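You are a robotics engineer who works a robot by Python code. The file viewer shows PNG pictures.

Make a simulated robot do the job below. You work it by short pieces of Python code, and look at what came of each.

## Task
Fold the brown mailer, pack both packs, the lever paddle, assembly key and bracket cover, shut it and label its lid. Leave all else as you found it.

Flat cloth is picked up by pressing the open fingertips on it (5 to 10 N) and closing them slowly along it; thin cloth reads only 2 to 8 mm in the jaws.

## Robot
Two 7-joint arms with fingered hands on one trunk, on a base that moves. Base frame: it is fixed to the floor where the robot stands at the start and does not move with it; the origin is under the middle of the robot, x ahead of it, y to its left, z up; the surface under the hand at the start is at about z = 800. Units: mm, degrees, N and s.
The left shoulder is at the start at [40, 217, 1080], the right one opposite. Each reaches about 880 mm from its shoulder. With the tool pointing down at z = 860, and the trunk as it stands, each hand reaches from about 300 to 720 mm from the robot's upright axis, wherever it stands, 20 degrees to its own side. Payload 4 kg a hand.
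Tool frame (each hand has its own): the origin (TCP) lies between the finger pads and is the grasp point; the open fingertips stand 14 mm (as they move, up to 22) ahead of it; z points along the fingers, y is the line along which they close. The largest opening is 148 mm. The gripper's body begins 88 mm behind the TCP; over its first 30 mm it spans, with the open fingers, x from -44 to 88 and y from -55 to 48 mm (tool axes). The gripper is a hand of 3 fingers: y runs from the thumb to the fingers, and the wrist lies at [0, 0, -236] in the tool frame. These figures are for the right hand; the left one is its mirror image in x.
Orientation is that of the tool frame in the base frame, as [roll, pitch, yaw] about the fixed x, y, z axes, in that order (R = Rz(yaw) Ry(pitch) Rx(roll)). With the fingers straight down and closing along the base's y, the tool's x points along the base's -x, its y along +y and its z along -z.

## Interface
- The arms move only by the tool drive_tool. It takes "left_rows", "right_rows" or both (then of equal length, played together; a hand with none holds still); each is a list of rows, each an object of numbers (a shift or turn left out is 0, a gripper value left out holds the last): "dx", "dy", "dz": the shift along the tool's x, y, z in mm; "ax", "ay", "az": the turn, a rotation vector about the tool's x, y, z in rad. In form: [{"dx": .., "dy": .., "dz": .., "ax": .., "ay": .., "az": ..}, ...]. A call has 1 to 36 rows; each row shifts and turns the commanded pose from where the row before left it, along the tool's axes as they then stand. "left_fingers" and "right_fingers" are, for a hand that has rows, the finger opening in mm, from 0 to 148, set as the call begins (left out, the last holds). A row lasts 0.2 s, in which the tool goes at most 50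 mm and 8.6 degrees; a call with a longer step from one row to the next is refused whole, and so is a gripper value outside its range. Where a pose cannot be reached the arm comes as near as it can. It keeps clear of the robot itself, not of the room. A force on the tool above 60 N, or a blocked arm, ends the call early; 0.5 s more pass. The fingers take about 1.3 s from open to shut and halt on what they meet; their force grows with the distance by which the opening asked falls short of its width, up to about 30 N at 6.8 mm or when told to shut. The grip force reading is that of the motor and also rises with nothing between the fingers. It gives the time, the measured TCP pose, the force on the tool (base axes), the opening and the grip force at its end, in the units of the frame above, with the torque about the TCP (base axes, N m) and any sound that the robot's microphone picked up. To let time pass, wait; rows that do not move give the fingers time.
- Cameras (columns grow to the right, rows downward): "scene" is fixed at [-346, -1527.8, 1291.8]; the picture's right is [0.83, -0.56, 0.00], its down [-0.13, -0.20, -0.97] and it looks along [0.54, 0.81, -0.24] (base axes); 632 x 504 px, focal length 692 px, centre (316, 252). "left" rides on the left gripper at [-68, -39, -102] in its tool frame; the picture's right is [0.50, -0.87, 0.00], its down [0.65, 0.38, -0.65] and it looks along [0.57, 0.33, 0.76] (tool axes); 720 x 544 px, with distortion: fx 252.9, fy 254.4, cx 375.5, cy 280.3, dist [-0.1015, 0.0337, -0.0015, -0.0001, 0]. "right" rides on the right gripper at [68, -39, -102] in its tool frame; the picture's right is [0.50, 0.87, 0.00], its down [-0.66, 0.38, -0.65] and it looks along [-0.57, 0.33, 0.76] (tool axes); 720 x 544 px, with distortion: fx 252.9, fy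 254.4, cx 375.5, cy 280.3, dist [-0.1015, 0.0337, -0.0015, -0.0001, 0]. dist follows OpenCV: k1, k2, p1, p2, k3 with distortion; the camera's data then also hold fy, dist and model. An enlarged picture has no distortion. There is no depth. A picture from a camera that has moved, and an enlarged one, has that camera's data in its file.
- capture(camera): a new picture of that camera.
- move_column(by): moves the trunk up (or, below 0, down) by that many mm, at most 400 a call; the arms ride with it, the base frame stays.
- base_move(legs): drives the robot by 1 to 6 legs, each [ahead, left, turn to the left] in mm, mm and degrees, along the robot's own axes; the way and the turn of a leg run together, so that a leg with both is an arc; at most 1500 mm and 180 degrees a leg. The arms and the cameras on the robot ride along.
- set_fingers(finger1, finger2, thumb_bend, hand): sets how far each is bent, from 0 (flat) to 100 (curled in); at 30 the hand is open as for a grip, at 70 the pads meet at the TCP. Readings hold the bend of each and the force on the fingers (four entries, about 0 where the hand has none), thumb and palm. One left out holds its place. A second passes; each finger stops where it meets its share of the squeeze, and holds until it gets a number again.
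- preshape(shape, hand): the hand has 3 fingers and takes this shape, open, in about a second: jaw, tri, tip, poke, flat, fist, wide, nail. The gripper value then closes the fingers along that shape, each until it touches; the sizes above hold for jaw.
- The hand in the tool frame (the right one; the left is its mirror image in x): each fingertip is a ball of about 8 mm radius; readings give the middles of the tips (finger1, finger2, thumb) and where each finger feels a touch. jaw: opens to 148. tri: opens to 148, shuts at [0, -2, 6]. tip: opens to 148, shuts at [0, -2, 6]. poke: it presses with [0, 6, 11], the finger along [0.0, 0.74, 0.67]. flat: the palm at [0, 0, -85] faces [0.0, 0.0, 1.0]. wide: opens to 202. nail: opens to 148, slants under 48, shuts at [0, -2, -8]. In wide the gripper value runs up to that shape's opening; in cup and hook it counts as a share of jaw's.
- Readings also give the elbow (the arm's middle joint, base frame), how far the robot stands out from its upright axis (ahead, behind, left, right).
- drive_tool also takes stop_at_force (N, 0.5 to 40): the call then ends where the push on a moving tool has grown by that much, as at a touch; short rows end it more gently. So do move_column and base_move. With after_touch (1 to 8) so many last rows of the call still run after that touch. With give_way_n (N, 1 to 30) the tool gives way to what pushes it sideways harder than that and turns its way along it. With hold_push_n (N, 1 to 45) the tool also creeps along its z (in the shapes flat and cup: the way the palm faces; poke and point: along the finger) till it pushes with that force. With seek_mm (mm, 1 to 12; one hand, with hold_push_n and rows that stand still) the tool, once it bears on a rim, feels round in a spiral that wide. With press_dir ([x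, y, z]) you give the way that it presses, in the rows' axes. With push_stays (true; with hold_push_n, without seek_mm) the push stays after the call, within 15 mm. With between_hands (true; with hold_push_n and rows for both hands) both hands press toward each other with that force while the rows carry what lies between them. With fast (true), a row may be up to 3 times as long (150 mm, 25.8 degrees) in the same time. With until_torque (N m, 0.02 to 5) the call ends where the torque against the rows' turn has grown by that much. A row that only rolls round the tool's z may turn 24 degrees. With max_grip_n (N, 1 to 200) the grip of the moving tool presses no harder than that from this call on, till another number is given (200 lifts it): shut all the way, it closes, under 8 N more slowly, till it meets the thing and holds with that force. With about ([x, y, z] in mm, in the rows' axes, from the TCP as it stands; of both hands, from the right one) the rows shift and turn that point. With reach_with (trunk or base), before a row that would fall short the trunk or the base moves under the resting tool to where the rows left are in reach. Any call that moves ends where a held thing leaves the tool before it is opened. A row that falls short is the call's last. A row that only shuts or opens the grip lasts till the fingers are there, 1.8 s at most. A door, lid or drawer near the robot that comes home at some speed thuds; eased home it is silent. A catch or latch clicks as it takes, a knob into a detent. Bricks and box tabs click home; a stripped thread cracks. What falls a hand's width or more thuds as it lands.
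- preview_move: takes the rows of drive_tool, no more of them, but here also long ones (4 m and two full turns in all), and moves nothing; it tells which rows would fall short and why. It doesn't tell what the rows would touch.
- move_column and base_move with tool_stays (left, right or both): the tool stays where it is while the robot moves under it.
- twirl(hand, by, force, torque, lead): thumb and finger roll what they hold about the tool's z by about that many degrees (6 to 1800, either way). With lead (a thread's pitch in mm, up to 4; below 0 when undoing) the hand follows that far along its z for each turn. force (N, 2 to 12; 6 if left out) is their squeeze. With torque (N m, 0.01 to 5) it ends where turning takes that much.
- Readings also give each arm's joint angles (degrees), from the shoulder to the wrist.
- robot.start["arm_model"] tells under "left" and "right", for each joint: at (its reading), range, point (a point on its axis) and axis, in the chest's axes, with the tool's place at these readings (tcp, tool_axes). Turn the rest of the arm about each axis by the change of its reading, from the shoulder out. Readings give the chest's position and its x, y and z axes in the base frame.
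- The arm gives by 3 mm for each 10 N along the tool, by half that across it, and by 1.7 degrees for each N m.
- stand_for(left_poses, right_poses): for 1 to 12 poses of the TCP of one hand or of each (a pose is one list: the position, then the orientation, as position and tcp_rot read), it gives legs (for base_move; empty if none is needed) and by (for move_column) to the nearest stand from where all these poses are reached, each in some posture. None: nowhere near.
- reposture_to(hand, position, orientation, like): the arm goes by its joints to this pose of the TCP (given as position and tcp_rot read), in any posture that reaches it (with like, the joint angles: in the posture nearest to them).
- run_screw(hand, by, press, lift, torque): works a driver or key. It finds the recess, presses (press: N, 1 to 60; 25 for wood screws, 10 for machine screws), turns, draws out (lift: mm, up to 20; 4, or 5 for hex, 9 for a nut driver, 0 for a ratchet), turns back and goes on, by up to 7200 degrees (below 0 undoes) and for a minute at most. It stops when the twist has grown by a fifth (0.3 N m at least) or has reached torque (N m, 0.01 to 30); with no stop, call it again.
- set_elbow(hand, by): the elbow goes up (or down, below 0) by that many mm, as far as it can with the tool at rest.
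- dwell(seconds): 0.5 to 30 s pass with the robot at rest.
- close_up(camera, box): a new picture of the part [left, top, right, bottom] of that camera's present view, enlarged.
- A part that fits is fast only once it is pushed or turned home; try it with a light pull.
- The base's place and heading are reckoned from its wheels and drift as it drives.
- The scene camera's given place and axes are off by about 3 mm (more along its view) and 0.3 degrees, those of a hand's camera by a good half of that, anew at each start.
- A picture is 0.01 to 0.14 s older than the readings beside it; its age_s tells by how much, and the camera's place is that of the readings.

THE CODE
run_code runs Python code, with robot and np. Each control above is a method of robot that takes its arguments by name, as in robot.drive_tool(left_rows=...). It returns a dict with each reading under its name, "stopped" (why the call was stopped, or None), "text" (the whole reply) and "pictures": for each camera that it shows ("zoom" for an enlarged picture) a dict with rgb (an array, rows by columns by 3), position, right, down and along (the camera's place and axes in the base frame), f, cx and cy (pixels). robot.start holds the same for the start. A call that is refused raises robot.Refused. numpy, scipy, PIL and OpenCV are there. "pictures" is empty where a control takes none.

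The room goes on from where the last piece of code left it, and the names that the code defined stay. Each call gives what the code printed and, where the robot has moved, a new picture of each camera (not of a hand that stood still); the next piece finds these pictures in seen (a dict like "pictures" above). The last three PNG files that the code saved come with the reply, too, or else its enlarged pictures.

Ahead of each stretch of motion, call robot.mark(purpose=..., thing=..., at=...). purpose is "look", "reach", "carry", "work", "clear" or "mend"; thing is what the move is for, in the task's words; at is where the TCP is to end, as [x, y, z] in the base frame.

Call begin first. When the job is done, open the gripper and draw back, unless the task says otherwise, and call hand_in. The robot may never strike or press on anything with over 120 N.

Request:
begin()

```text
The code runs in /workdir/runs/start0.
time_s: 0.0
left_position: [541.0, 242.9, 994.6]
left_tcp_rot: [-180.0, 0.0, -179.9]
left_ft_force: [-0.5, -0.2, 0.3]
left_ft_torque: [0.01, 0.0, 0.02]
left_grip_width: 147.7
left_grasp_force: 0.1
left_shape: jaw
left_bend: [30.0, 30.0, 30.0]
left_finger forces: [0.0, 0.0, 0.0, 0.0, 0.0, 0.1]
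left_fingertips: [[-70.7, 40.8, 5.9], [71.4, 41.1, 5.5], [0.1, -82.8, 5.8]]
left_joint angles: [111.6, 38.3, -97.5, 84.6, -115.0, 120.3, -84.9]
left_elbow: [324.1, 420.0, 1187.3]
right_position: [437.9, -113.8, 1048.8]
right_tcp_rot: [-179.9, -0.1, 179.8]
right_ft_force: [-0.5, 0.0, 0.3]
right_ft_torque: [0.0, 0.0, 0.02]
right_grip_width: 148.2
right_grasp_force: 0.2
right_shape: jaw
right_bend: [30.0, 30.0, 30.0]
right_finger forces: [0.0, 0.0, 0.1, 0.0, 0.0, 0.1]
right_fingertips: [[70.5, 40.6, 5.7], [-71.4, 41.0, 6.6], [-0.3, -81.6, 6.3]]
right_joint angles: [112.0, 29.1, -81.6, 102.3, -114.0, 130.5, 120.3]
right_elbow: [347.8, -368.4, 1208.5]
trunk travel left (down, up): [-250.0, 256.0]
robot x, y, heading: [-3.5, -0.0, -0.1]
stands out: [636.0, 276.0, 493.0, 433.0]
chest position: [5.4, -0.6, 1079.2]
chest axes: [[1.0, 0.0, -0.0048], [0.0, 1.0, -0.0004], [0.0048, 0.0004, 1.0]]
at 0 s; pictures: scene, right, left
```

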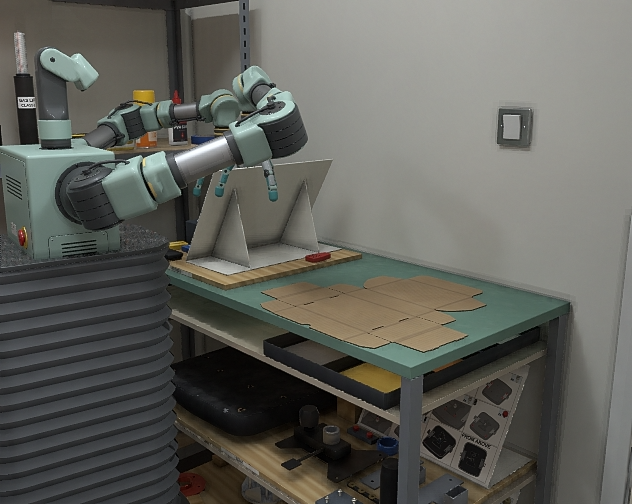

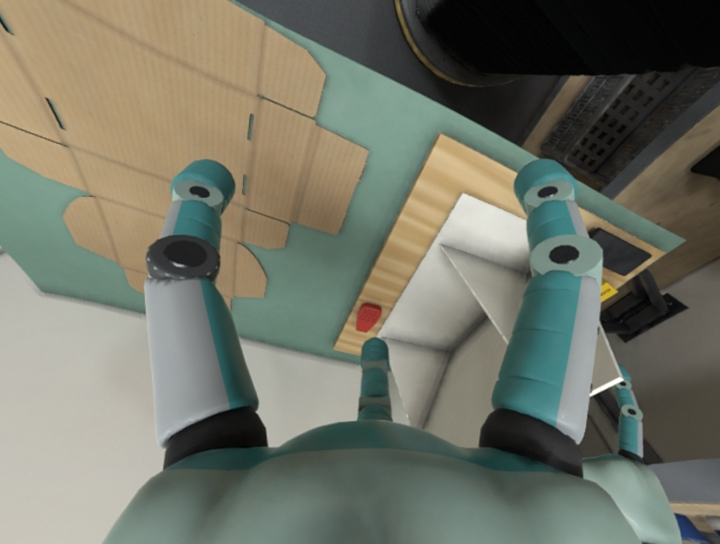

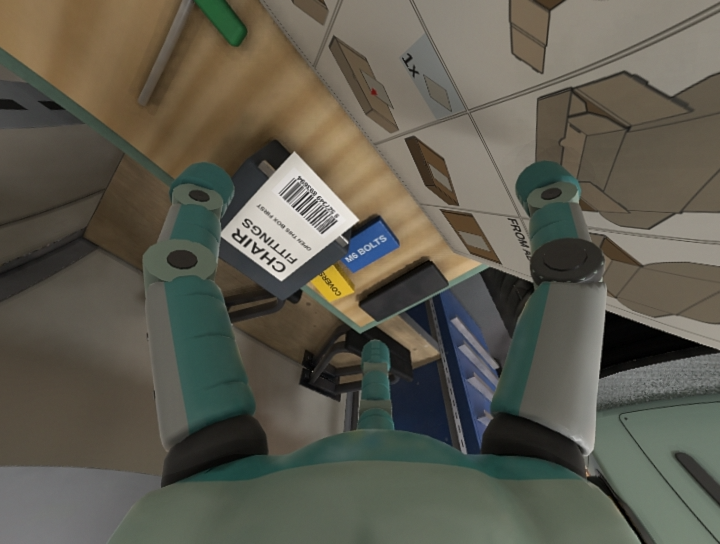

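```python
import json
print(robot.start.keys())
for k,v in robot.start.items():
    if k not in ('pictures','text'): print(k, v)
for c,p in robot.start['pictures'].items():
    print(c, {k:(v if k!='rgb' else v.shape) for k,v in p.items()})
r=robot.close_up(camera='scene', box=[240,250,500,380])
print(r['text'])
```

```text
dict_keys(['stopped', 'text', 'time_s', 'left_position', 'left_tcp_rot', 'left_ft_force', 'left_ft_torque', 'left_grip_width', 'left_grasp_force', 'left_shape', 'left_bend', 'left_finger forces', 'left_fingertips', 'left_joint angles', 'left_elbow', 'right_position', 'right_tcp_rot', 'right_ft_force', 'right_ft_torque', 'right_grip_width', 'right_grasp_force', 'right_shape', 'right_bend', 'right_finger forces', 'right_fingertips', 'right_joint angles', 'right_elbow', 'trunk travel left (down, up)', 'robot x, y, heading', 'stands out', 'chest position', 'chest axes', 'pictures', 'arm_model'])
stopped None
time_s 0.0
left_position [541.0, 242.9, 994.6]
left_tcp_rot [-180.0, 0.0, -179.9]
left_ft_force [-0.5, -0.2, 0.3]
left_ft_torque [0.01, 0.0, 0.02]
left_grip_width 147.7
left_grasp_force 0.1
left_shape jaw
left_bend [30.0, 30.0, 30.0]
left_finger forces [0.0, 0.0, 0.0, 0.0, 0.0, 0.1]
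left_fingertips [[-70.7, 40.8, 5.9], [71.4, 41.1, 5.5], [0.1, -82.8, 5.8]]
left_joint angles [111.6, 38.3, -97.5, 84.6, -115.0, 120.3, -84.9]
left_elbow [324.1, 420.0, 1187.3]
right_position [437.9, -113.8, 1048.8]
right_tcp_rot [-179.9, -0.1, 179.8]
right_ft_force [-0.5, 0.0, 0.3]
right_ft_torque [0.0, 0.0, 0.02]
right_grip_width 148.2
right_grasp_force 0.2
right_shape jaw
right_bend [30.0, 30.0, 30.0]
right_finger forces [0.0, 0.0, 0.1, 0.0, 0.0, 0.1]
right_fingertips [[70.5, 40.6, 5.7], [-71.4, 41.0, 6.6], [-0.3, -81.6, 6.3]]
right_joint angles [112.0, 29.1, -81.6, 102.3, -114.0, 130.5, 120.3]
right_elbow [347.8, -368.4, 1208.5]
trunk travel left (down, up) [-250.0, 256.0]
robot x, y, heading [-3.5, -0.0, -0.1]
stands out [636.0, 276.0, 493.0, 433.0]
chest position [5.4, -0.6, 1079.2]
chest axes [[1.0, 0.0, -0.0048], [0.0, 1.0, -0.0004], [0.0048, 0.0004, 1.0]]
arm_model {'left': {'at': [111.62, 38.35, -97.54, 84.62, -114.97, 120.33, -84.85], 'range': [[-66.0, 170.0], [-23.0, 147.0], [-147.0, 147.0], [2.0, 144.0], [-164.0, 164.0], [-164.0, 164.0], [-172.0, 172.0]], 'point': [[34.9, 145.9, 1.1], [34.9, 216.1, 1.1], [114.6, 284.1, 33.2], [319.3, 419.3, 111.2], [400.2, 376.4, 131.6], [529.6, 241.1, 157.0], [530.1, 241.1, 102.0]], 'axis': [[0.0, -1.0, -0.0004], [-0.3729, -0.0004, 0.9279], [-0.7277, -0.6203, -0.2928], [0.2941, 0.1034, -0.9502], [-0.6851, 0.716, -0.1342], [0.0729, 0.8623, 0.5011], [-0.0087, -0.0003, 1.0]], 'slides': [False, False, False, False, False, False, False], 'tcp': [531.7, 241.2, -78.7], 'tool_axes': [[-1.0, -0.0005, -0.0087], [-0.0005, 1.0, 0.0003], [0.0087, 0.0003, -1.0]]}, 'right': {'at': [111.98, 29.13, -81.63, 102.31, -114.01, 130.49, 120.28], 'range': [[-66.0, 170.0], [-23.0, 147.0], [-147.0, 147.0], [2.0, 144.0], [-164.0, 164.0], [-164.0, 164.0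], [-172.0, 172.0]], 'point': [[34.9, -146.9, 0.9], [34.9, -217.0, 0.9], [123.4, -270.4, 37.1], [341.9, -368.9, 131.2], [386.7, -293.4, 164.2], [426.2, -114.3, 209.5], [426.7, -114.2, 154.5]], 'axis': [[0.0, -1.0, -0.0004], [0.3787, 0.0004, -0.9255], [0.8085, -0.4869, 0.3306], [-0.4403, -0.1276, 0.8887], [0.2092, 0.948, 0.2397], [-0.4309, 0.7497, -0.5023], [0.0076, 0.0016, -1.0]], 'slides': [False, False, False, False, False, False, False], 'tcp': [428.0, -113.9, -26.1], 'tool_axes': [[-1.0, 0.0025, -0.0076], [0.0025, 1.0, 0.0016], [0.0076, 0.0016, -1.0]]}}
scene {'position': array([ -346. , -1527.8,  1291.8]), 'right': array([ 0.8286, -0.5599,  0.    ]), 'down': array([-0.1321, -0.1954, -0.9718]), 'along': array([ 0.5441,  0.8052, -0.2359]), 'f': 692.4, 'cx': 316.0, 'cy': 252.0, 'age_s': 0.038, 'rgb': (504, 632, 3)}
right {'position': array([ 371.1, -153.4, 1152.7]), 'right': array([-0.498 ,  0.8672,  0.0019]), 'down': array([0.6571, 0.3759, 0.6535]), 'along': array([ 0.5659,  0.3267, -0.757 ]), 'f': 252.9, 'cx': 375.5, 'cy': 280.3, 'fy': 254.4, 'dist': array([-1.015e-01,  3.370e-02, -1.500e-03, -1.000e-04,  0.000e+00]), 'model': 'radial', 'age_s': 0.043, 'rgb': (544, 720, 3)}
left {'position': array([ 609. ,  203.9, 1096.7]), 'right': array([-0.501 , -0.8655,  0.0009]), 'down': array([-0.6537,  0.3791,  0.6549]), 'along': array([-0.5672,  0.3275, -0.7557]), 'f': 252.9, 'cx': 375.5, 'cy': 280.3, 'fy': 254.4, 'dist': array([-1.015e-01,  3.370e-02, -1.500e-03, -1.000e-04,  0.000e+00]), 'model': 'radial', 'age_s': 0.02, 'rgb': (544, 720, 3)}
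2.43 times; it has an f, cx and cy of its own
at 0 s; pictures: 002_zoom.png
```

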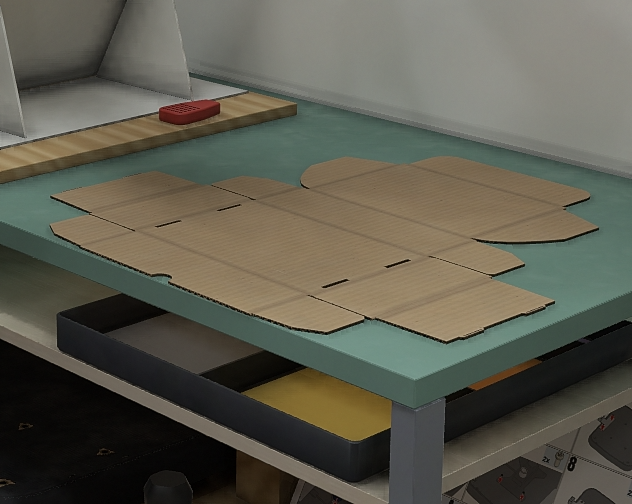

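```python
from PIL import Image
import cv2
def save(p,name,scale=1):
    im=Image.fromarray(p['rgb'].astype(np.uint8))
    if scale!=1: im=im.resize((int(im.width*scale),int(im.height*scale)),Image.LANCZOS)
    im.save(name)
Z={}
r=robot.close_up(camera='left', box=[300,0,720,320]); Z['l1']=r['pictures']['zoom']; save(Z['l1'],'a.png',1.5)
r=robot.close_up(camera='left', box=[100,0,460,272]); Z['l2']=r['pictures']['zoom']; save(Z['l2'],'b.png',1.5)
r=robot.close_up(camera='left', box=[200,140,480,360]); Z['l3']=r['pictures']['zoom']; save(Z['l3'],'c.png',1.5)
print({k:(v if k!='rgb' else v.shape) for k,v in Z['l1'].items()})
```

```text
{'position': array([ 609. ,  203.9, 1096.7]), 'right': array([-0.501 , -0.8655,  0.0009]), 'down': array([-0.6537,  0.3791,  0.6549]), 'along': array([-0.5672,  0.3275, -0.7557]), 'f': 403.0, 'cx': 131.7, 'cy': 477.8, 'age_s': 0.02, 'rgb': (546, 720, 3)}
at 0 s; pictures: a.png, b.png, c.png
```

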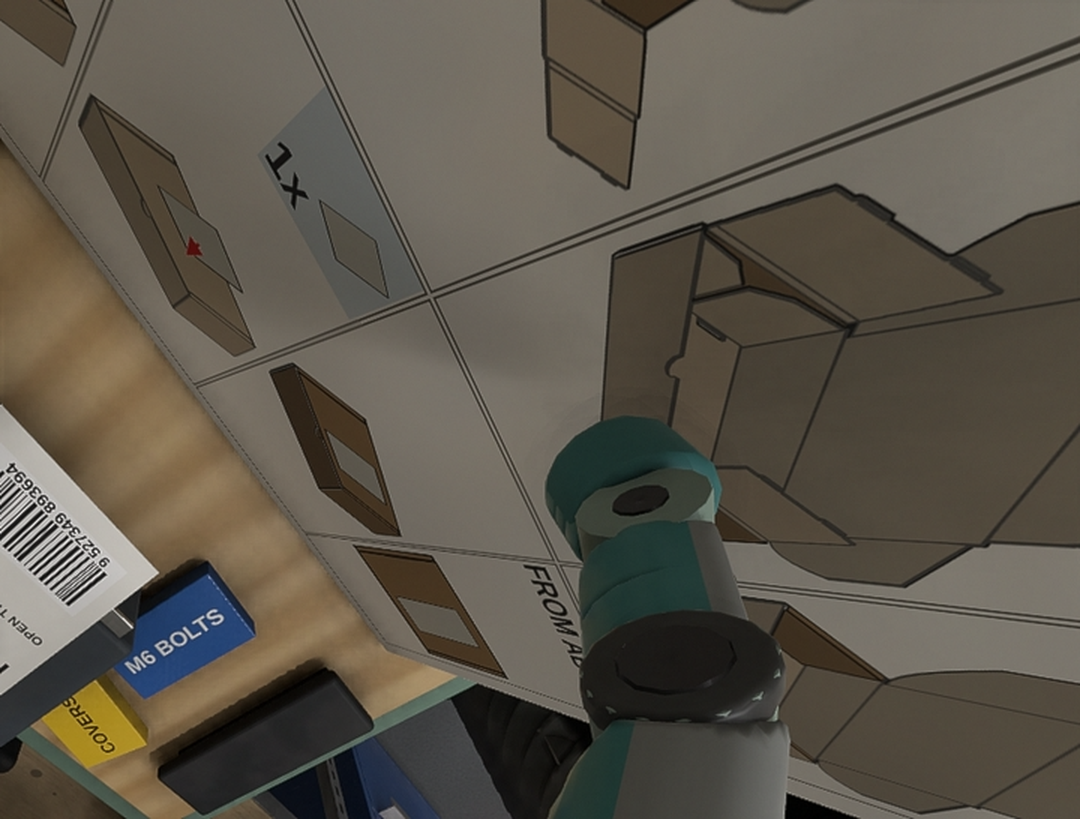

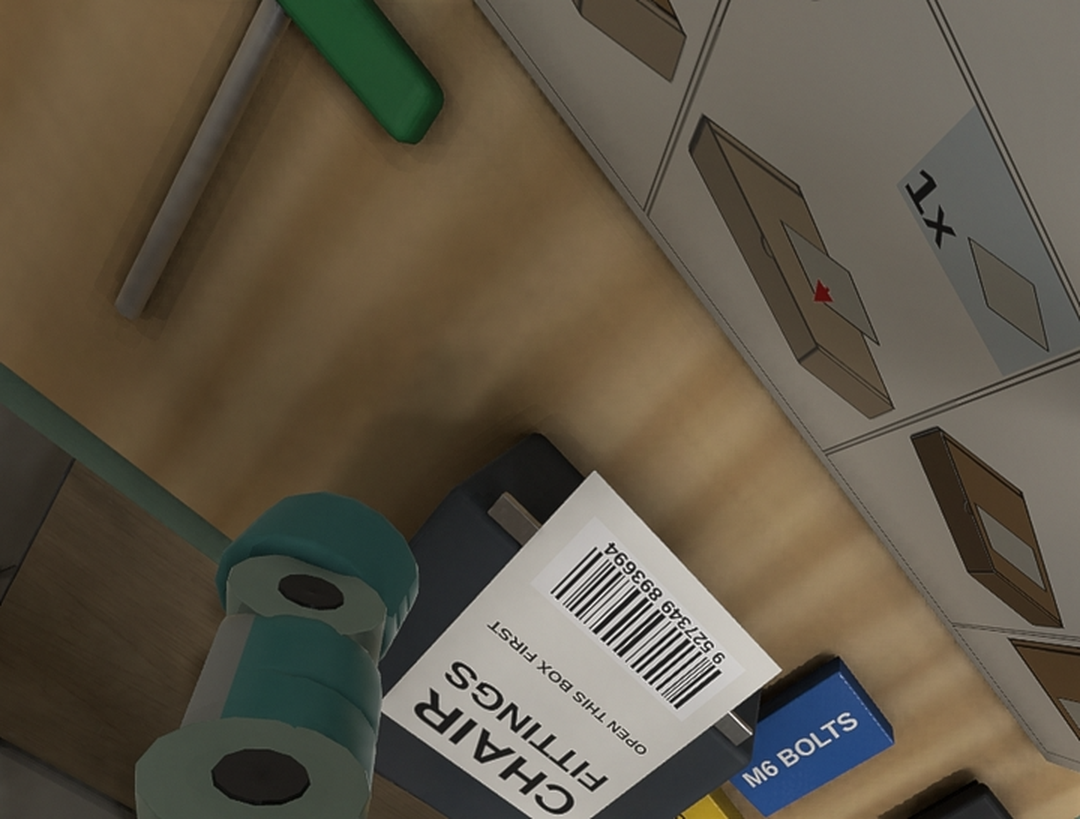

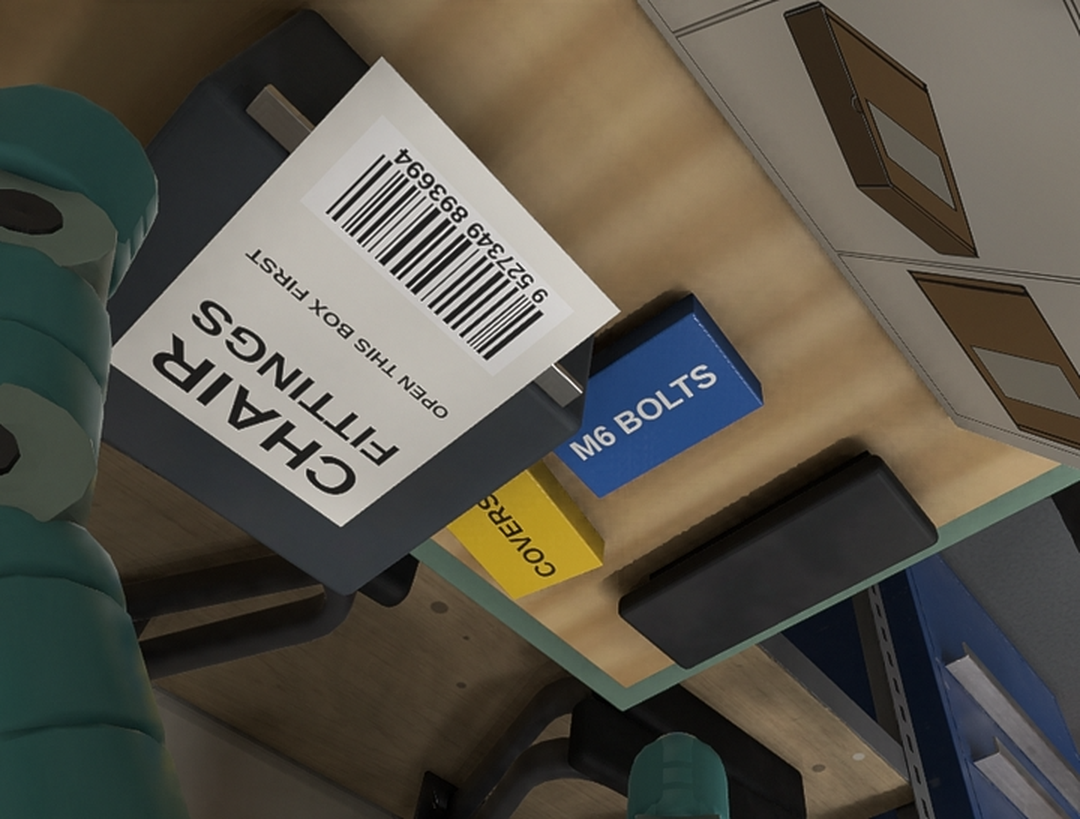

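```python
def proj(p,P):
    P=np.asarray(P,float); d=P-p['position']
    x=d@p['right']; y=d@p['down']; z=d@p['along']
    z=np.where(z>1,z,np.nan)
    a=x/z; b=y/z
    if 'dist' in p:
        k1,k2,p1,p2,k3=p['dist']; r2=a*a+b*b
        rad=1+k1*r2+k2*r2*r2+k3*r2**3
        a,b=a*rad+2*p1*a*b+p2*(r2+2*a*a), b*rad+p1*(r2+2*b*b)+2*p2*a*b
    return np.stack([p['cx']+p['f']*a, p['cy']+p.get('fy',p['f'])*b],-1)
def ray(p,u,v):
    a=(u-p['cx'])/p['f']; b=(v-p['cy'])/p.get('fy',p['f'])
    if 'dist' in p:
        k1,k2,p1,p2,k3=p['dist']; a0,b0=a,b
        for i in range(60):
            r2=a*a+b*b; rad=1+k1*r2+k2*r2*r2+k3*r2**3
            a,b=(a0-(2*p1*a*b+p2*(r2+2*a*a)))/rad,(b0-(p1*(r2+2*b*b)+2*p2*a*b))/rad
    d=a*p['right']+b*p['down']+p['along']
    return d/np.linalg.norm(d)
def onz(p,u,v,z):
    d=ray(p,u,v); return p['position']+d*(z-p['position'][2])/d[2]
def tri(*obs):
    A=np.zeros((3,3)); b=np.zeros(3)
    for p,u,v in obs:
        d=ray(p,u,v); M=np.eye(3)-np.outer(d,d); A+=M; b+=M@p['position']
    X=np.linalg.solve(A,b)
    res=[float(np.linalg.norm((np.eye(3)-np.outer(ray(p,u,v),ray(p,u,v)))@(X-p['position']))) for p,u,v in obs]
    return X,res
def ortho(p,z,xr,yr,s=1.5,name=None,grid=50):
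    # picture: up = +x, left = +y
    xs=np.arange(xr[1],xr[0],-1/s); ys=np.arange(yr[1],yr[0],-1/s)
    X,Y=np.meshgrid(xs,ys,indexing='ij')
    uv=proj(p,np.stack([X,Y,np.full_like(X,z)],-1))
    uv=np.nan_to_num(uv,nan=-10).astype(np.float32)
    im=cv2.remap(p['rgb'].astype(np.uint8),uv[...,0],uv[...,1],cv2.INTER_CUBIC)
    im=np.ascontiguousarray(im)
    if grid:
        for x in range(int(np.ceil(xr[0]/grid)*grid),int(xr[1])+1,grid):
            r_=int(round((xr[1]-x)*s)); 
            cv2.line(im,(0,r_),(12,r_),(255,255,0),1); cv2.putText(im,str(x),(14,r_+4),0,0.4,(255,255,0),1)
            for y in range(int(np.ceil(yr[0]/grid)*grid),int(yr[1])+1,grid):
                c=int(round((yr[1]-y)*s)); cv2.drawMarker(im,(c,r_),(255,0,0),cv2.MARKER_CROSS,5,1)
        for y in range(int(np.ceil(yr[0]/grid)*grid),int(yr[1])+1,grid):
            c=int(round((yr[1]-y)*s)); cv2.line(im,(c,0),(c,12),(255,255,0),1); cv2.putText(im,str(y),(c-14,24),0,0.4,(255,255,0),1)
    if name: Image.fromarray(im).save(name)
    return im
S0=robot.start['pictures']
ortho(S0['right'],800,(250,900),(-700,500),1.0,'a.png')
ortho(S0['scene'],800,(250,900),(-700,500),1.0,'b.png')
ortho(S0['left'],815,(250,900),(0,600),1.5,'c.png')
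```

```text
at 0 s; pictures: a.png, b.png, c.png
```

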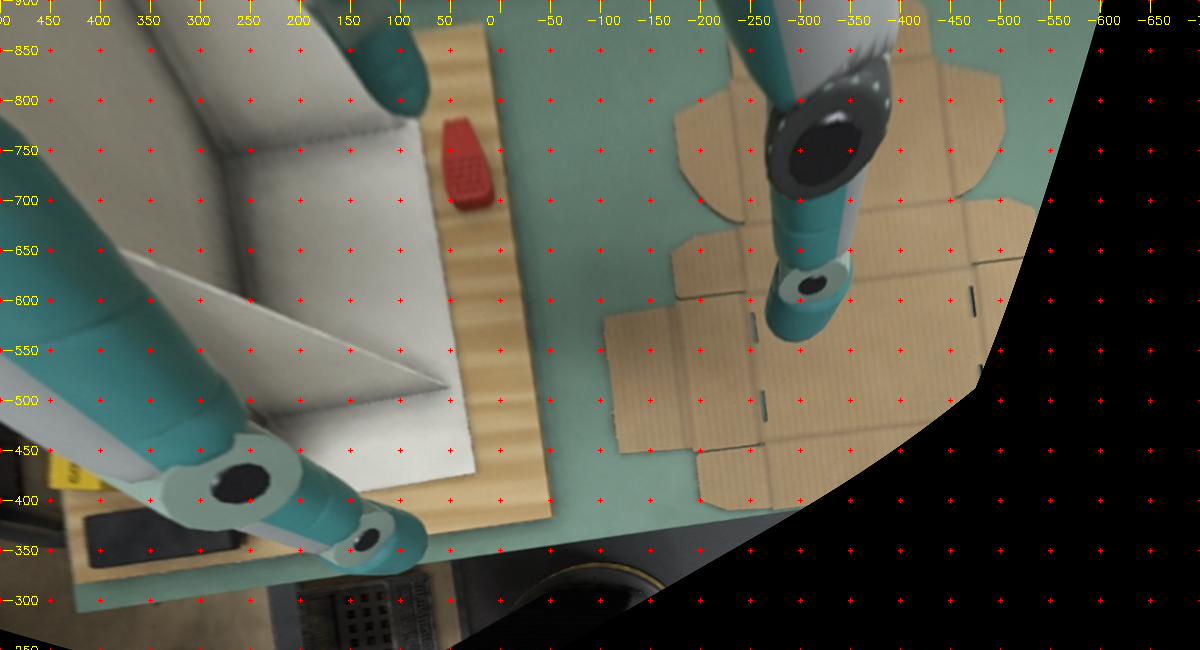

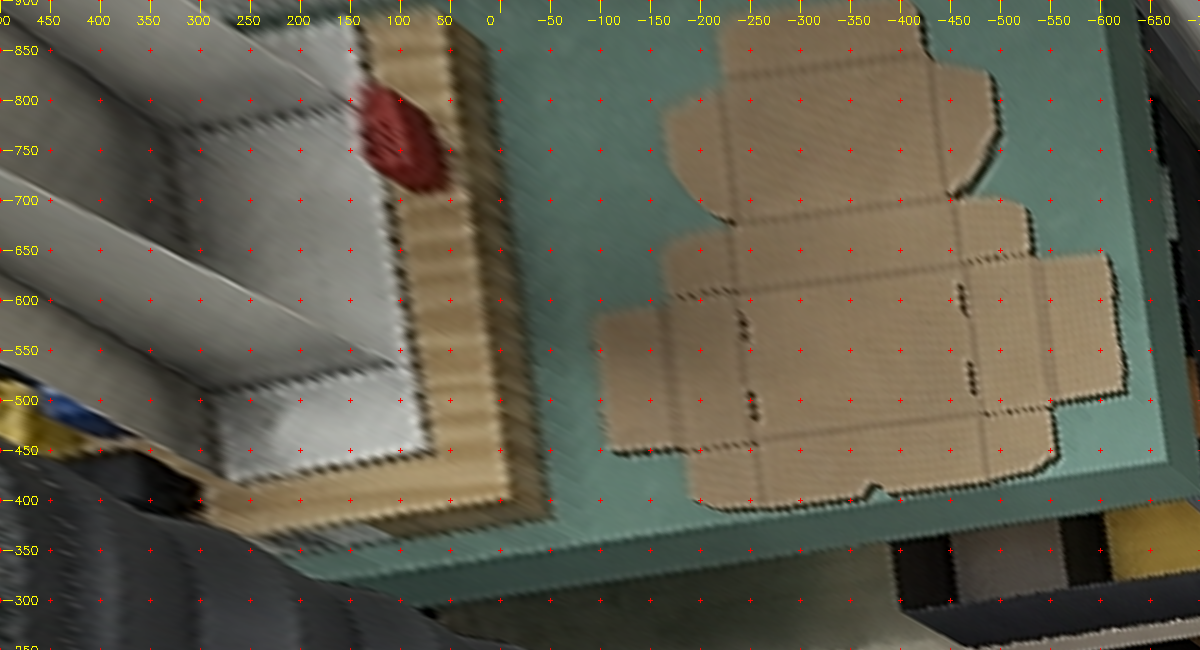

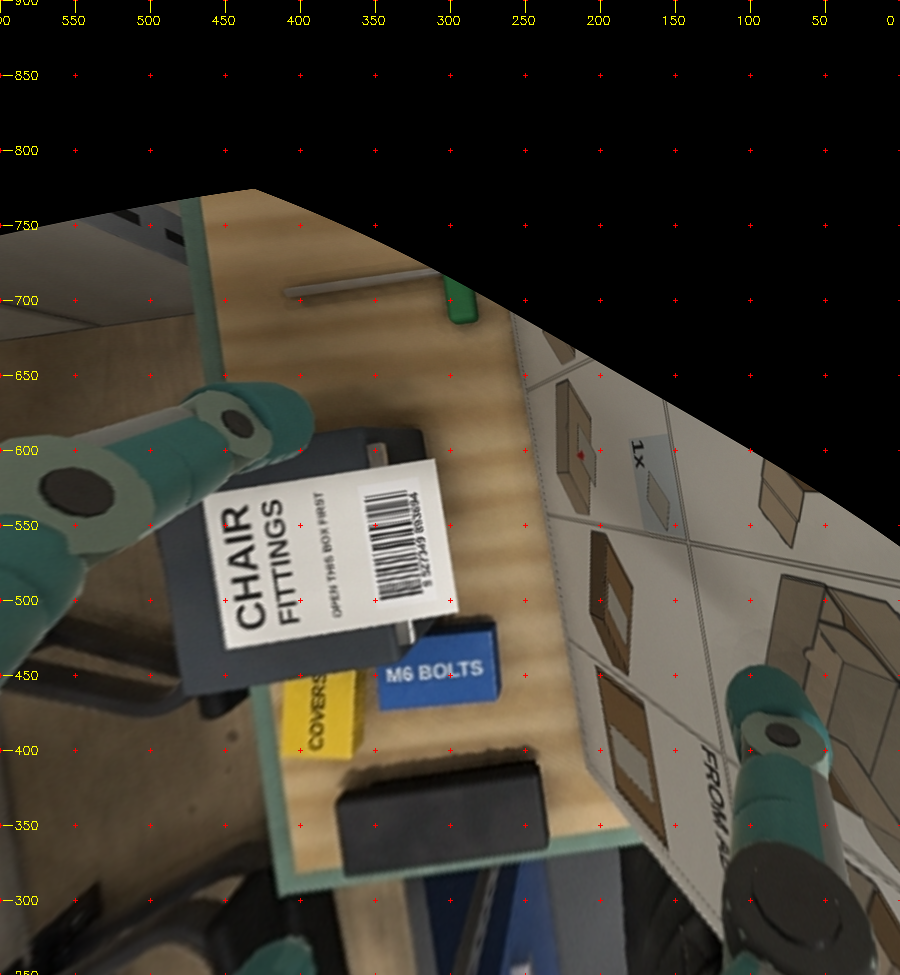

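```python
r=robot.close_up(camera='scene', box=[250,270,380,350]); Z['s1']=r['pictures']['zoom']; save(Z['s1'],'a.png',2)
r=robot.close_up(camera='scene', box=[360,265,495,360]); Z['s2']=r['pictures']['zoom']; save(Z['s2'],'b.png',2)
r=robot.close_up(camera='right', box=[0,0,400,320]); Z['r1']=r['pictures']['zoom']; save(Z['r1'],'c.png',2)
for k in ['s1','s2','r1']: print(Z[k]['rgb'].shape,Z[k]['f'])
```

```text
(504, 632, 3) 3366.0
(504, 632, 3) 3241.3
(546, 720, 3) 403.8
at 0 s; pictures: a.png, b.png, c.png
```

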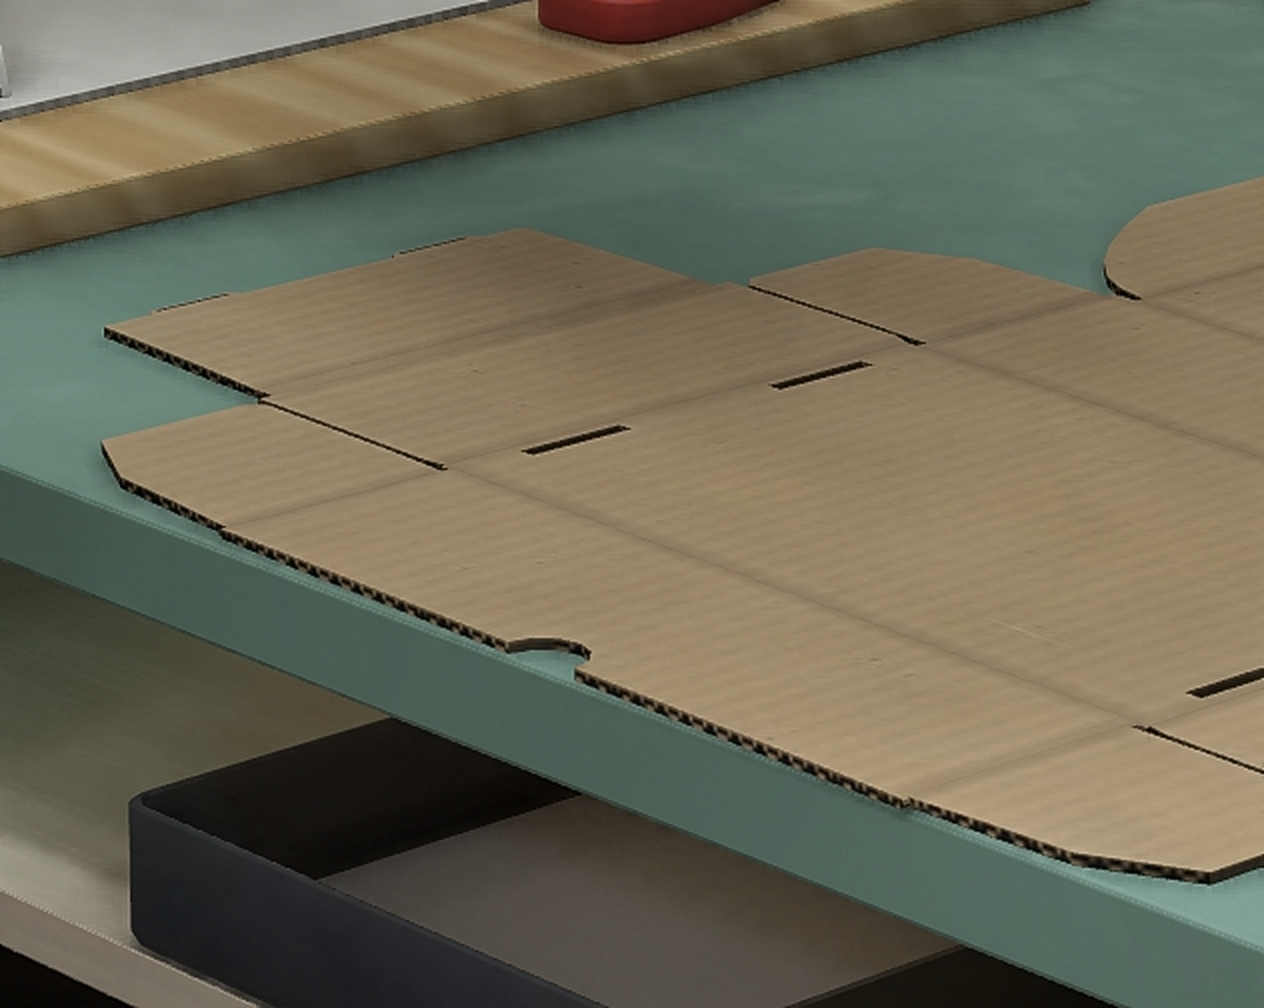

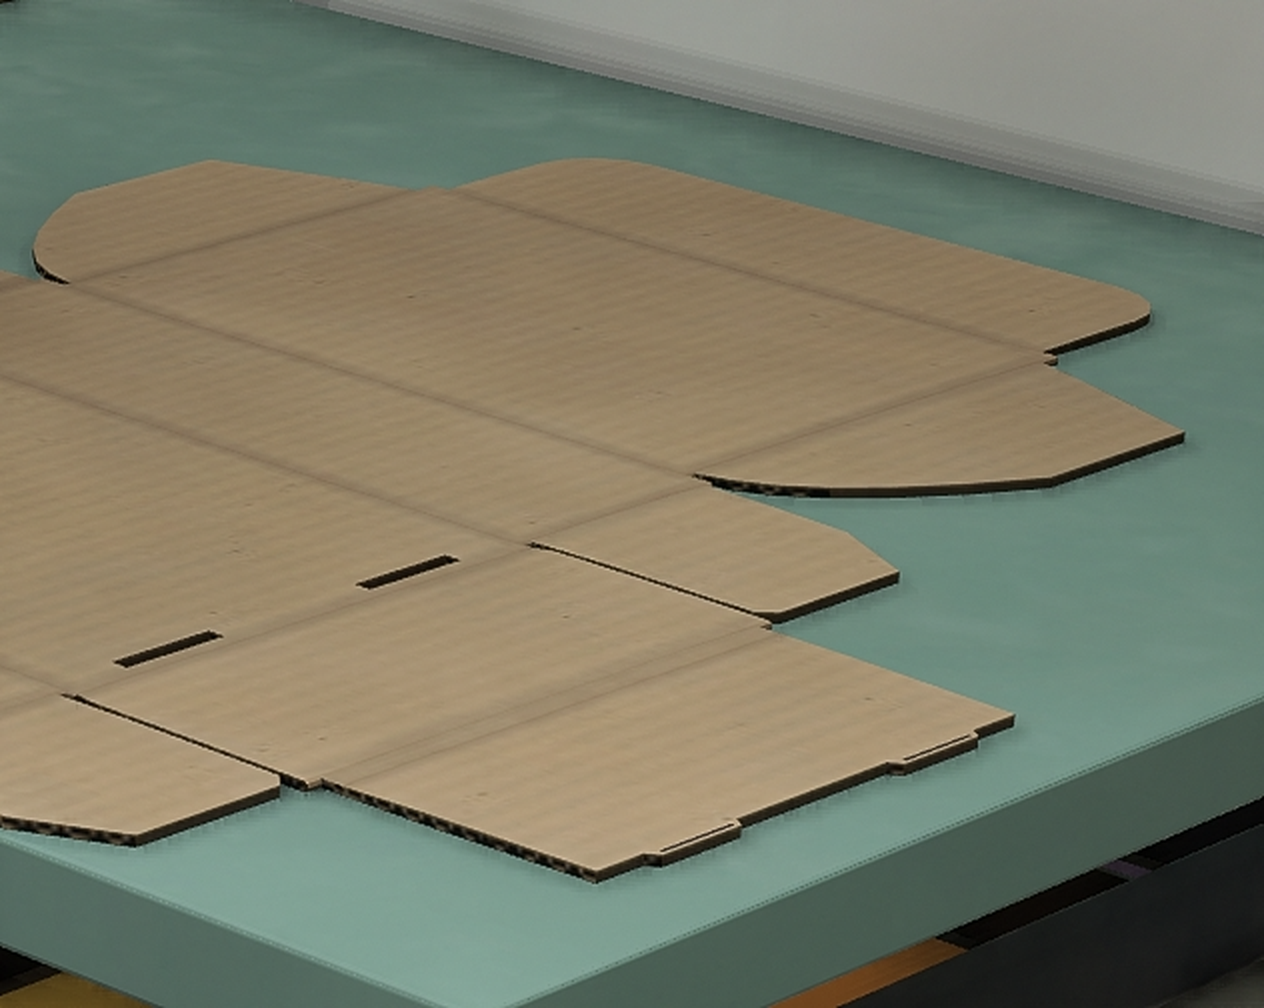

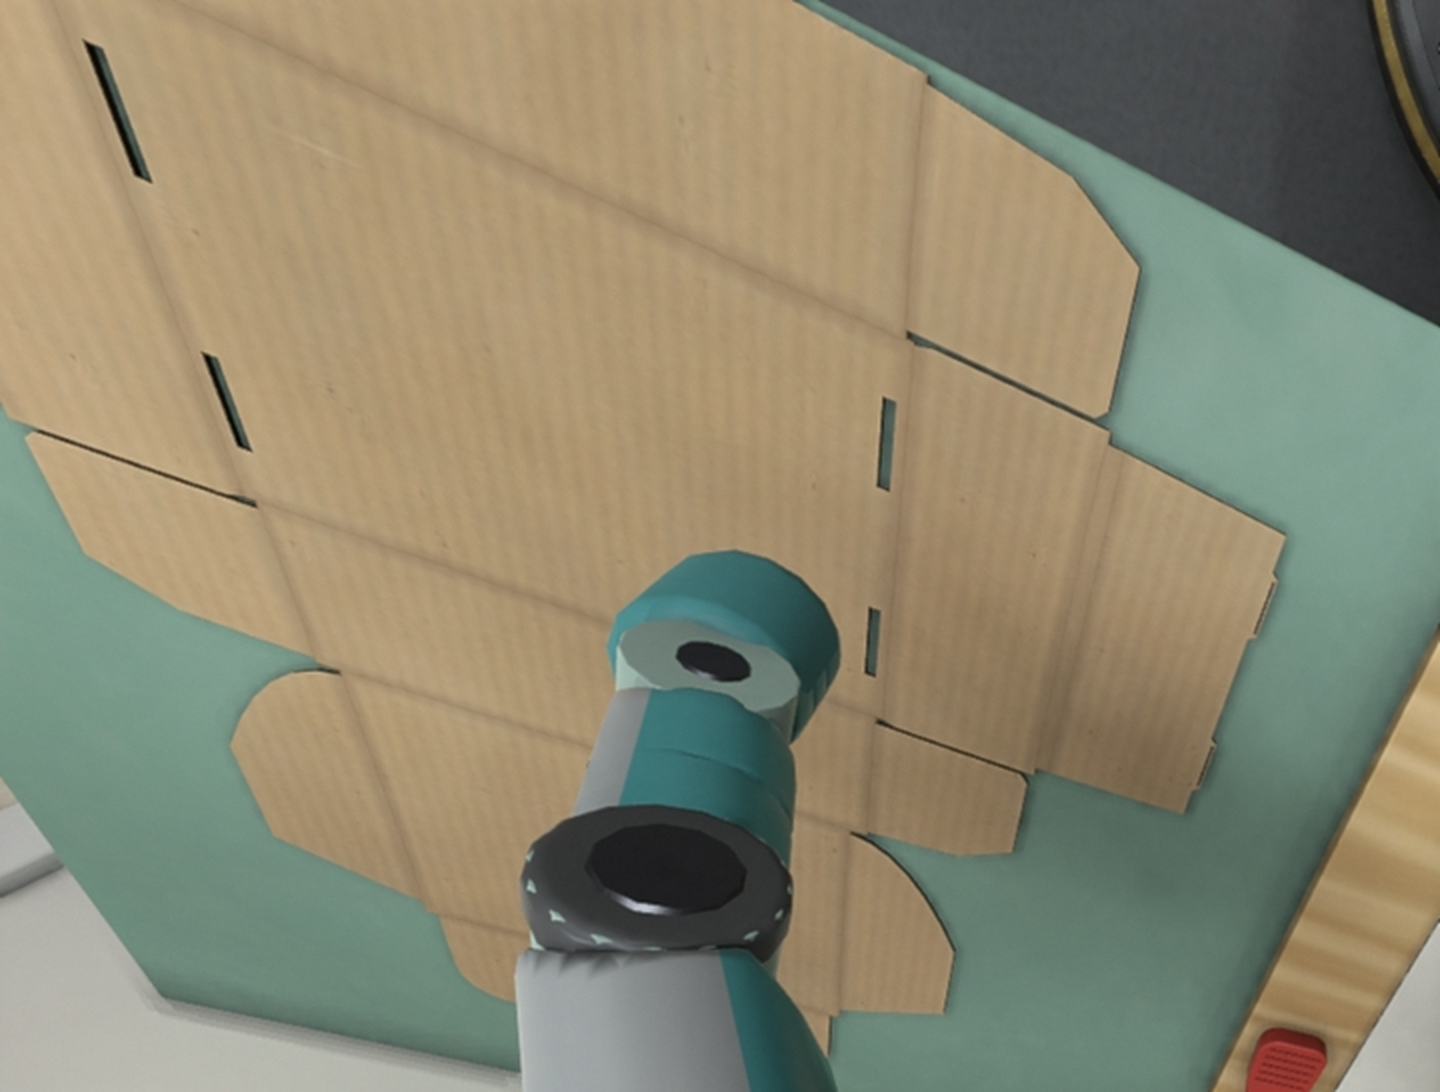

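```python
def h(u,v,s=2): return ((u+0.5)/s-0.5,(v+0.5)/s-0.5)
pairs={
'L inner front corner':(('s1',104,328),(1286,536)),
'L inner back corner':(('s1',529,228),(1186,813)),
'L front ear corner':(('s1',102,441),(1140,267)),
'L front cut end':(('s1',446,467),(908,334)),
'L back cut end':(('s1',924,342),(877,721)),
'L slot1 front':(('s1',528,452),(889,399)),
'L slot1 back':(('s1',625,427),(883,489)),
'L slot2 front':(('s1',777,386),(874,608)),
'L slot2 back':(('s1',866,363),(870,675)),
'R slot1 front':(('s2',120,663),(92,42)),
'R slot1 back':(('s2',217,632),(143,180)),
'R slot2 front':(('s2',363,585),(209,354)),
'R slot2 back':(('s2',452,557),(245,449)),
'R back cut end':(('s2',526,544),(257,505)),
'R lid hinge':(('s2',692,475),(341,673)),
'L lid hinge':(('s1',1141,297),(851,831)),
'R dust corner':(('s2',1184,432),(273,835)),
'L dust corner':(('s2',210,160),(944,1013)),
}
for k,((s,u,v),(a,b)) in pairs.items():
    X,res=tri((Z[s],*h(u,v)),(Z['r1'],*h(a,b)))
    print(k,X.round(1),np.round(res,1), onz(Z[s],*h(u,v),803).round(1), onz(Z['r1'],*h(a,b),803).round(1))
```

```text
L inner front corner [ 445.4 -118.3  801.4] [1. 1.] [ 441.6 -123.   803. ] [ 446.  -118.9  803. ]
L inner back corner [ 581.6 -101.3  800.9] [0.4 0.4] [ 578.2 -107.1  803. ] [ 580.  -101.5  803. ]
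L front ear corner [ 398.7 -199.3  801.8] [0.9 0.9] [ 396.  -202.3  803. ] [ 399.4 -199.5  803. ]
L front cut end [ 454.9 -261.8  802.1] [0.6 0.6] [ 452.6 -264.3  803. ] [ 455.3 -261.8  803. ]
L back cut end [ 606.3 -243.6  802. ] [0.4 0.4] [ 603.6 -246.8  803. ] [ 606.  -243.5  803. ]
L slot1 front [ 476.9 -263.4  802.4] [0.9 0.9] [ 474.6 -265.5  803. ] [ 477.6 -263.7  803. ]
L slot1 back [ 507.3 -259.5  802.2] [1.1 1.1] [ 504.1 -262.4  803. ] [ 508.1 -259.9  803. ]
L slot2 front [ 554.7 -254.2  802.5] [0.7 0.7] [ 552.7 -256.1  803. ] [ 555.1 -254.4  803. ]
L slot2 back [ 584.7 -250.   802.3] [1.1 1.1] [ 581.5 -252.9  803. ] [ 585.4 -250.4  803. ]
R slot1 front [ 503.2 -480.2  802.6] [0.7 0.7] [ 501.3 -481.7  803. ] [ 503.8 -480.4  803. ]
R slot1 back [ 534.  -476.3  802.6] [1. 1.] [ 531.6 -478.1  803. ] [ 534.8 -476.8  803. ]
R slot2 front [ 581.1 -470.6  802.6] [0.7 0.7] [ 579.  -472.3  803. ] [ 581.6 -470.8  803. ]
R slot2 back [ 611.3 -466.7  802.4] [0.8 0.8] [ 608.6 -469.   803. ] [ 611.9 -466.9  803. ]
R back cut end [ 633.3 -467.7  801.7] [0.9 0.9] [ 628.8 -471.6  803. ] [ 633.4 -467.4  803. ]
R lid hinge [ 700.1 -451.9  801.5] [0.6 0.6] [ 695.6 -456.1  803. ] [ 699.5 -451.1  803. ]
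L lid hinge [ 674.1 -243.7  802. ] [0. 0.] [ 672.  -246.3  803. ] [ 673.2 -243.4  803. ]
R dust corner [ 821.  -496.2  802. ] [0.3 0.3] [ 817.8 -498.7  803. ] [ 820.3 -495.5  803. ]
L dust corner [ 781.3 -171.5  801.8] [0.2 0.2] [ 778.1 -175.2  803. ] [ 780.1 -171.5  803. ]
at 0 s; pictures: none, as the robot has not moved
```

```python
def Rz(a):
    a=np.radians(a); c,s=np.cos(a),np.sin(a); return np.array([[c,-s,0],[s,c,0],[0,0,1.]])
def Ry(a):
    a=np.radians(a); c,s=np.cos(a),np.sin(a); return np.array([[c,0,s],[0,1,0],[-s,0,c]])
def Rx(a):
    a=np.radians(a); c,s=np.cos(a),np.sin(a); return np.array([[1,0,0],[0,c,-s],[0,s,c]])
class Fr:
    def __init__(s,o,yaw): s.o=np.array(o,float); s.yaw=yaw; s.R=Rz(yaw)
    def w(s,p): return np.asarray(p,float)@s.R.T+s.o
    def l(s,p): return (np.asarray(p,float)-s.o)@s.R
B=Fr([544.2,-365.1,800],7.1)
def orthoF(p,F,z,xr,yr,s=1.5,name=None,grid=50):
    xs=np.arange(xr[1],xr[0],-1/s); ys=np.arange(yr[1],yr[0],-1/s)
    X,Y=np.meshgrid(xs,ys,indexing='ij')
    uv=proj(p,F.w(np.stack([X,Y,np.full_like(X,z)],-1)))
    uv=np.nan_to_num(uv,nan=-10).astype(np.float32)
    im=np.ascontiguousarray(cv2.remap(p['rgb'].astype(np.uint8),uv[...,0],uv[...,1],cv2.INTER_CUBIC))
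    if grid:
        for x in range(int(np.ceil(xr[0]/grid)*grid),int(xr[1])+1,grid):
            r_=int(round((xr[1]-x)*s)); cv2.putText(im,str(x),(4,r_+4),0,0.4,(255,255,0),1)
            for y in range(int(np.ceil(yr[0]/grid)*grid),int(yr[1])+1,grid):
                c=int(round((yr[1]-y)*s)); cv2.drawMarker(im,(c,r_),(255,0,0),cv2.MARKER_CROSS,5,1)
        for y in range(int(np.ceil(yr[0]/grid)*grid),int(yr[1])+1,grid):
            c=int(round((yr[1]-y)*s)); cv2.putText(im,str(y),(c-14,14),0,0.4,(255,255,0),1)
    if name: Image.fromarray(im).save(name)
    return im
a=orthoF(Z['s1'],B,2.1,(-200,400),(-320,320),2); b=orthoF(Z['s2'],B,2.1,(-200,400),(-320,320),2)
m=(b.sum(-1)>0)&~((b[...,0]==255)&(b[...,1]==0))
a[m]=b[m]; Image.fromarray(a).save('a.png')
orthoF(Z['r1'],B,2.7,(-200,400),(-320,320),2,'b.png')
def q(s,u,v,z=802.2): return B.l(onz(Z[s],*h(u,v),z)).round(1)[:2]
for n,a in {'front wall L top':('s1',221,533),'front wall R top':('s1',906,803),'notch L':('s1',507,649),'notch R':('s1',576,671),'notch depth':('s1',575,643),
 'ear L':('s1',121,481),'ear L2':('s1',102,441),'ear L3':('s1',246,404),'side top':('s1',259,401),'side2':('s1',269,394),'inner':('s1',104,328),'tab':('s1',156,310),
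 'cut':('s1',446,467),'cutR':('s1',1134,726),'cutback':('s1',924,342),
 'R side top':('s2',307,783),'R spine':('s2',323,779),'R inner':('s2',596,872),'R tab':('s2',664,857),'R tab b':('s2',740,824),'R inner back':('s2',1014,715),
 'Rbear':('s2',898,572),'Rbear2':('s2',848,532),'Rbear3':('s2',772,614),'lidhinge':('s2',692,475),'dust':('s2',830,490),'dust2':('s2',1050,479),'dust3':('s2',1184,432),'lidcorner':('s2',1057,357),'tuck0':('s2',1043,352),'tuck1':('s2',1150,310),'tuck2':('s2',1120,288),'tuck3':('s2',650,163),'tuckL':('s2',447,188),
 'table corner':('s2',510,1000,800),'table front':('s2',0,845,800),'table right':('s2',1263,697,800),'table back':('s2',1263,236,800),'table back2':('s2',300,2,800),'table frontL':('s1',0,467,800),'board':('s1',0,256,800),'board2':('s1',1088,4,800)}.items(): print(n,q(*a))
```

```text
front wall L top [-145.7  109.8]
front wall R top [-145.4 -115.6]
notch L [-146.9    7.8]
notch R [-144.7  -12.5]
notch depth [-133.4    1.1]
ear L [-140.2  154.8]
ear L2 [-125.5  181.8]
ear L3 [-82.1 182.3]
side top [-78.3 182.1]
side2 [-73.1 184.9]
inner [-70.3 255. ]
tab [-51.2 258.9]
cut [-76.9 113.2]
cutR [ -79.1 -114.4]
cutback [ 75.4 111.9]
R side top [ -78.2 -185.3]
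R spine [ -74.  -185.9]
R inner [ -70.9 -257.2]
R tab [ -54.3 -260.9]
R tab b [ -28.5 -259.5]
R inner back [  65.6 -257.6]
Rbear [ 121.6 -183.5]
Rbear2 [ 135.5 -158.3]
Rbear3 [  77.4 -182.6]
lidhinge [ 140.9 -107.4]
dust [ 156.8 -136.2]
dust2 [ 202.8 -165.5]
dust3 [ 257.1 -165. ]
lidcorner [ 284.2 -107.4]
tuck0 [ 285.  -102.5]
tuck1 [335.9 -98.5]
tuck2 [346.5 -81.5]
tuck3 [348.2  78.2]
tuckL [286.1  98.5]
table corner [-129.5 -285.5]
table front [-146.9 -164. ]
table right [ 120.3 -282.8]
table back [422.3 -73.3]
table back2 [416.5 274.1]
table frontL [-151.2  187.2]
board [-48.  330.1]
board2 [353.3 334. ]
at 0 s; pictures: a.png, b.png
```

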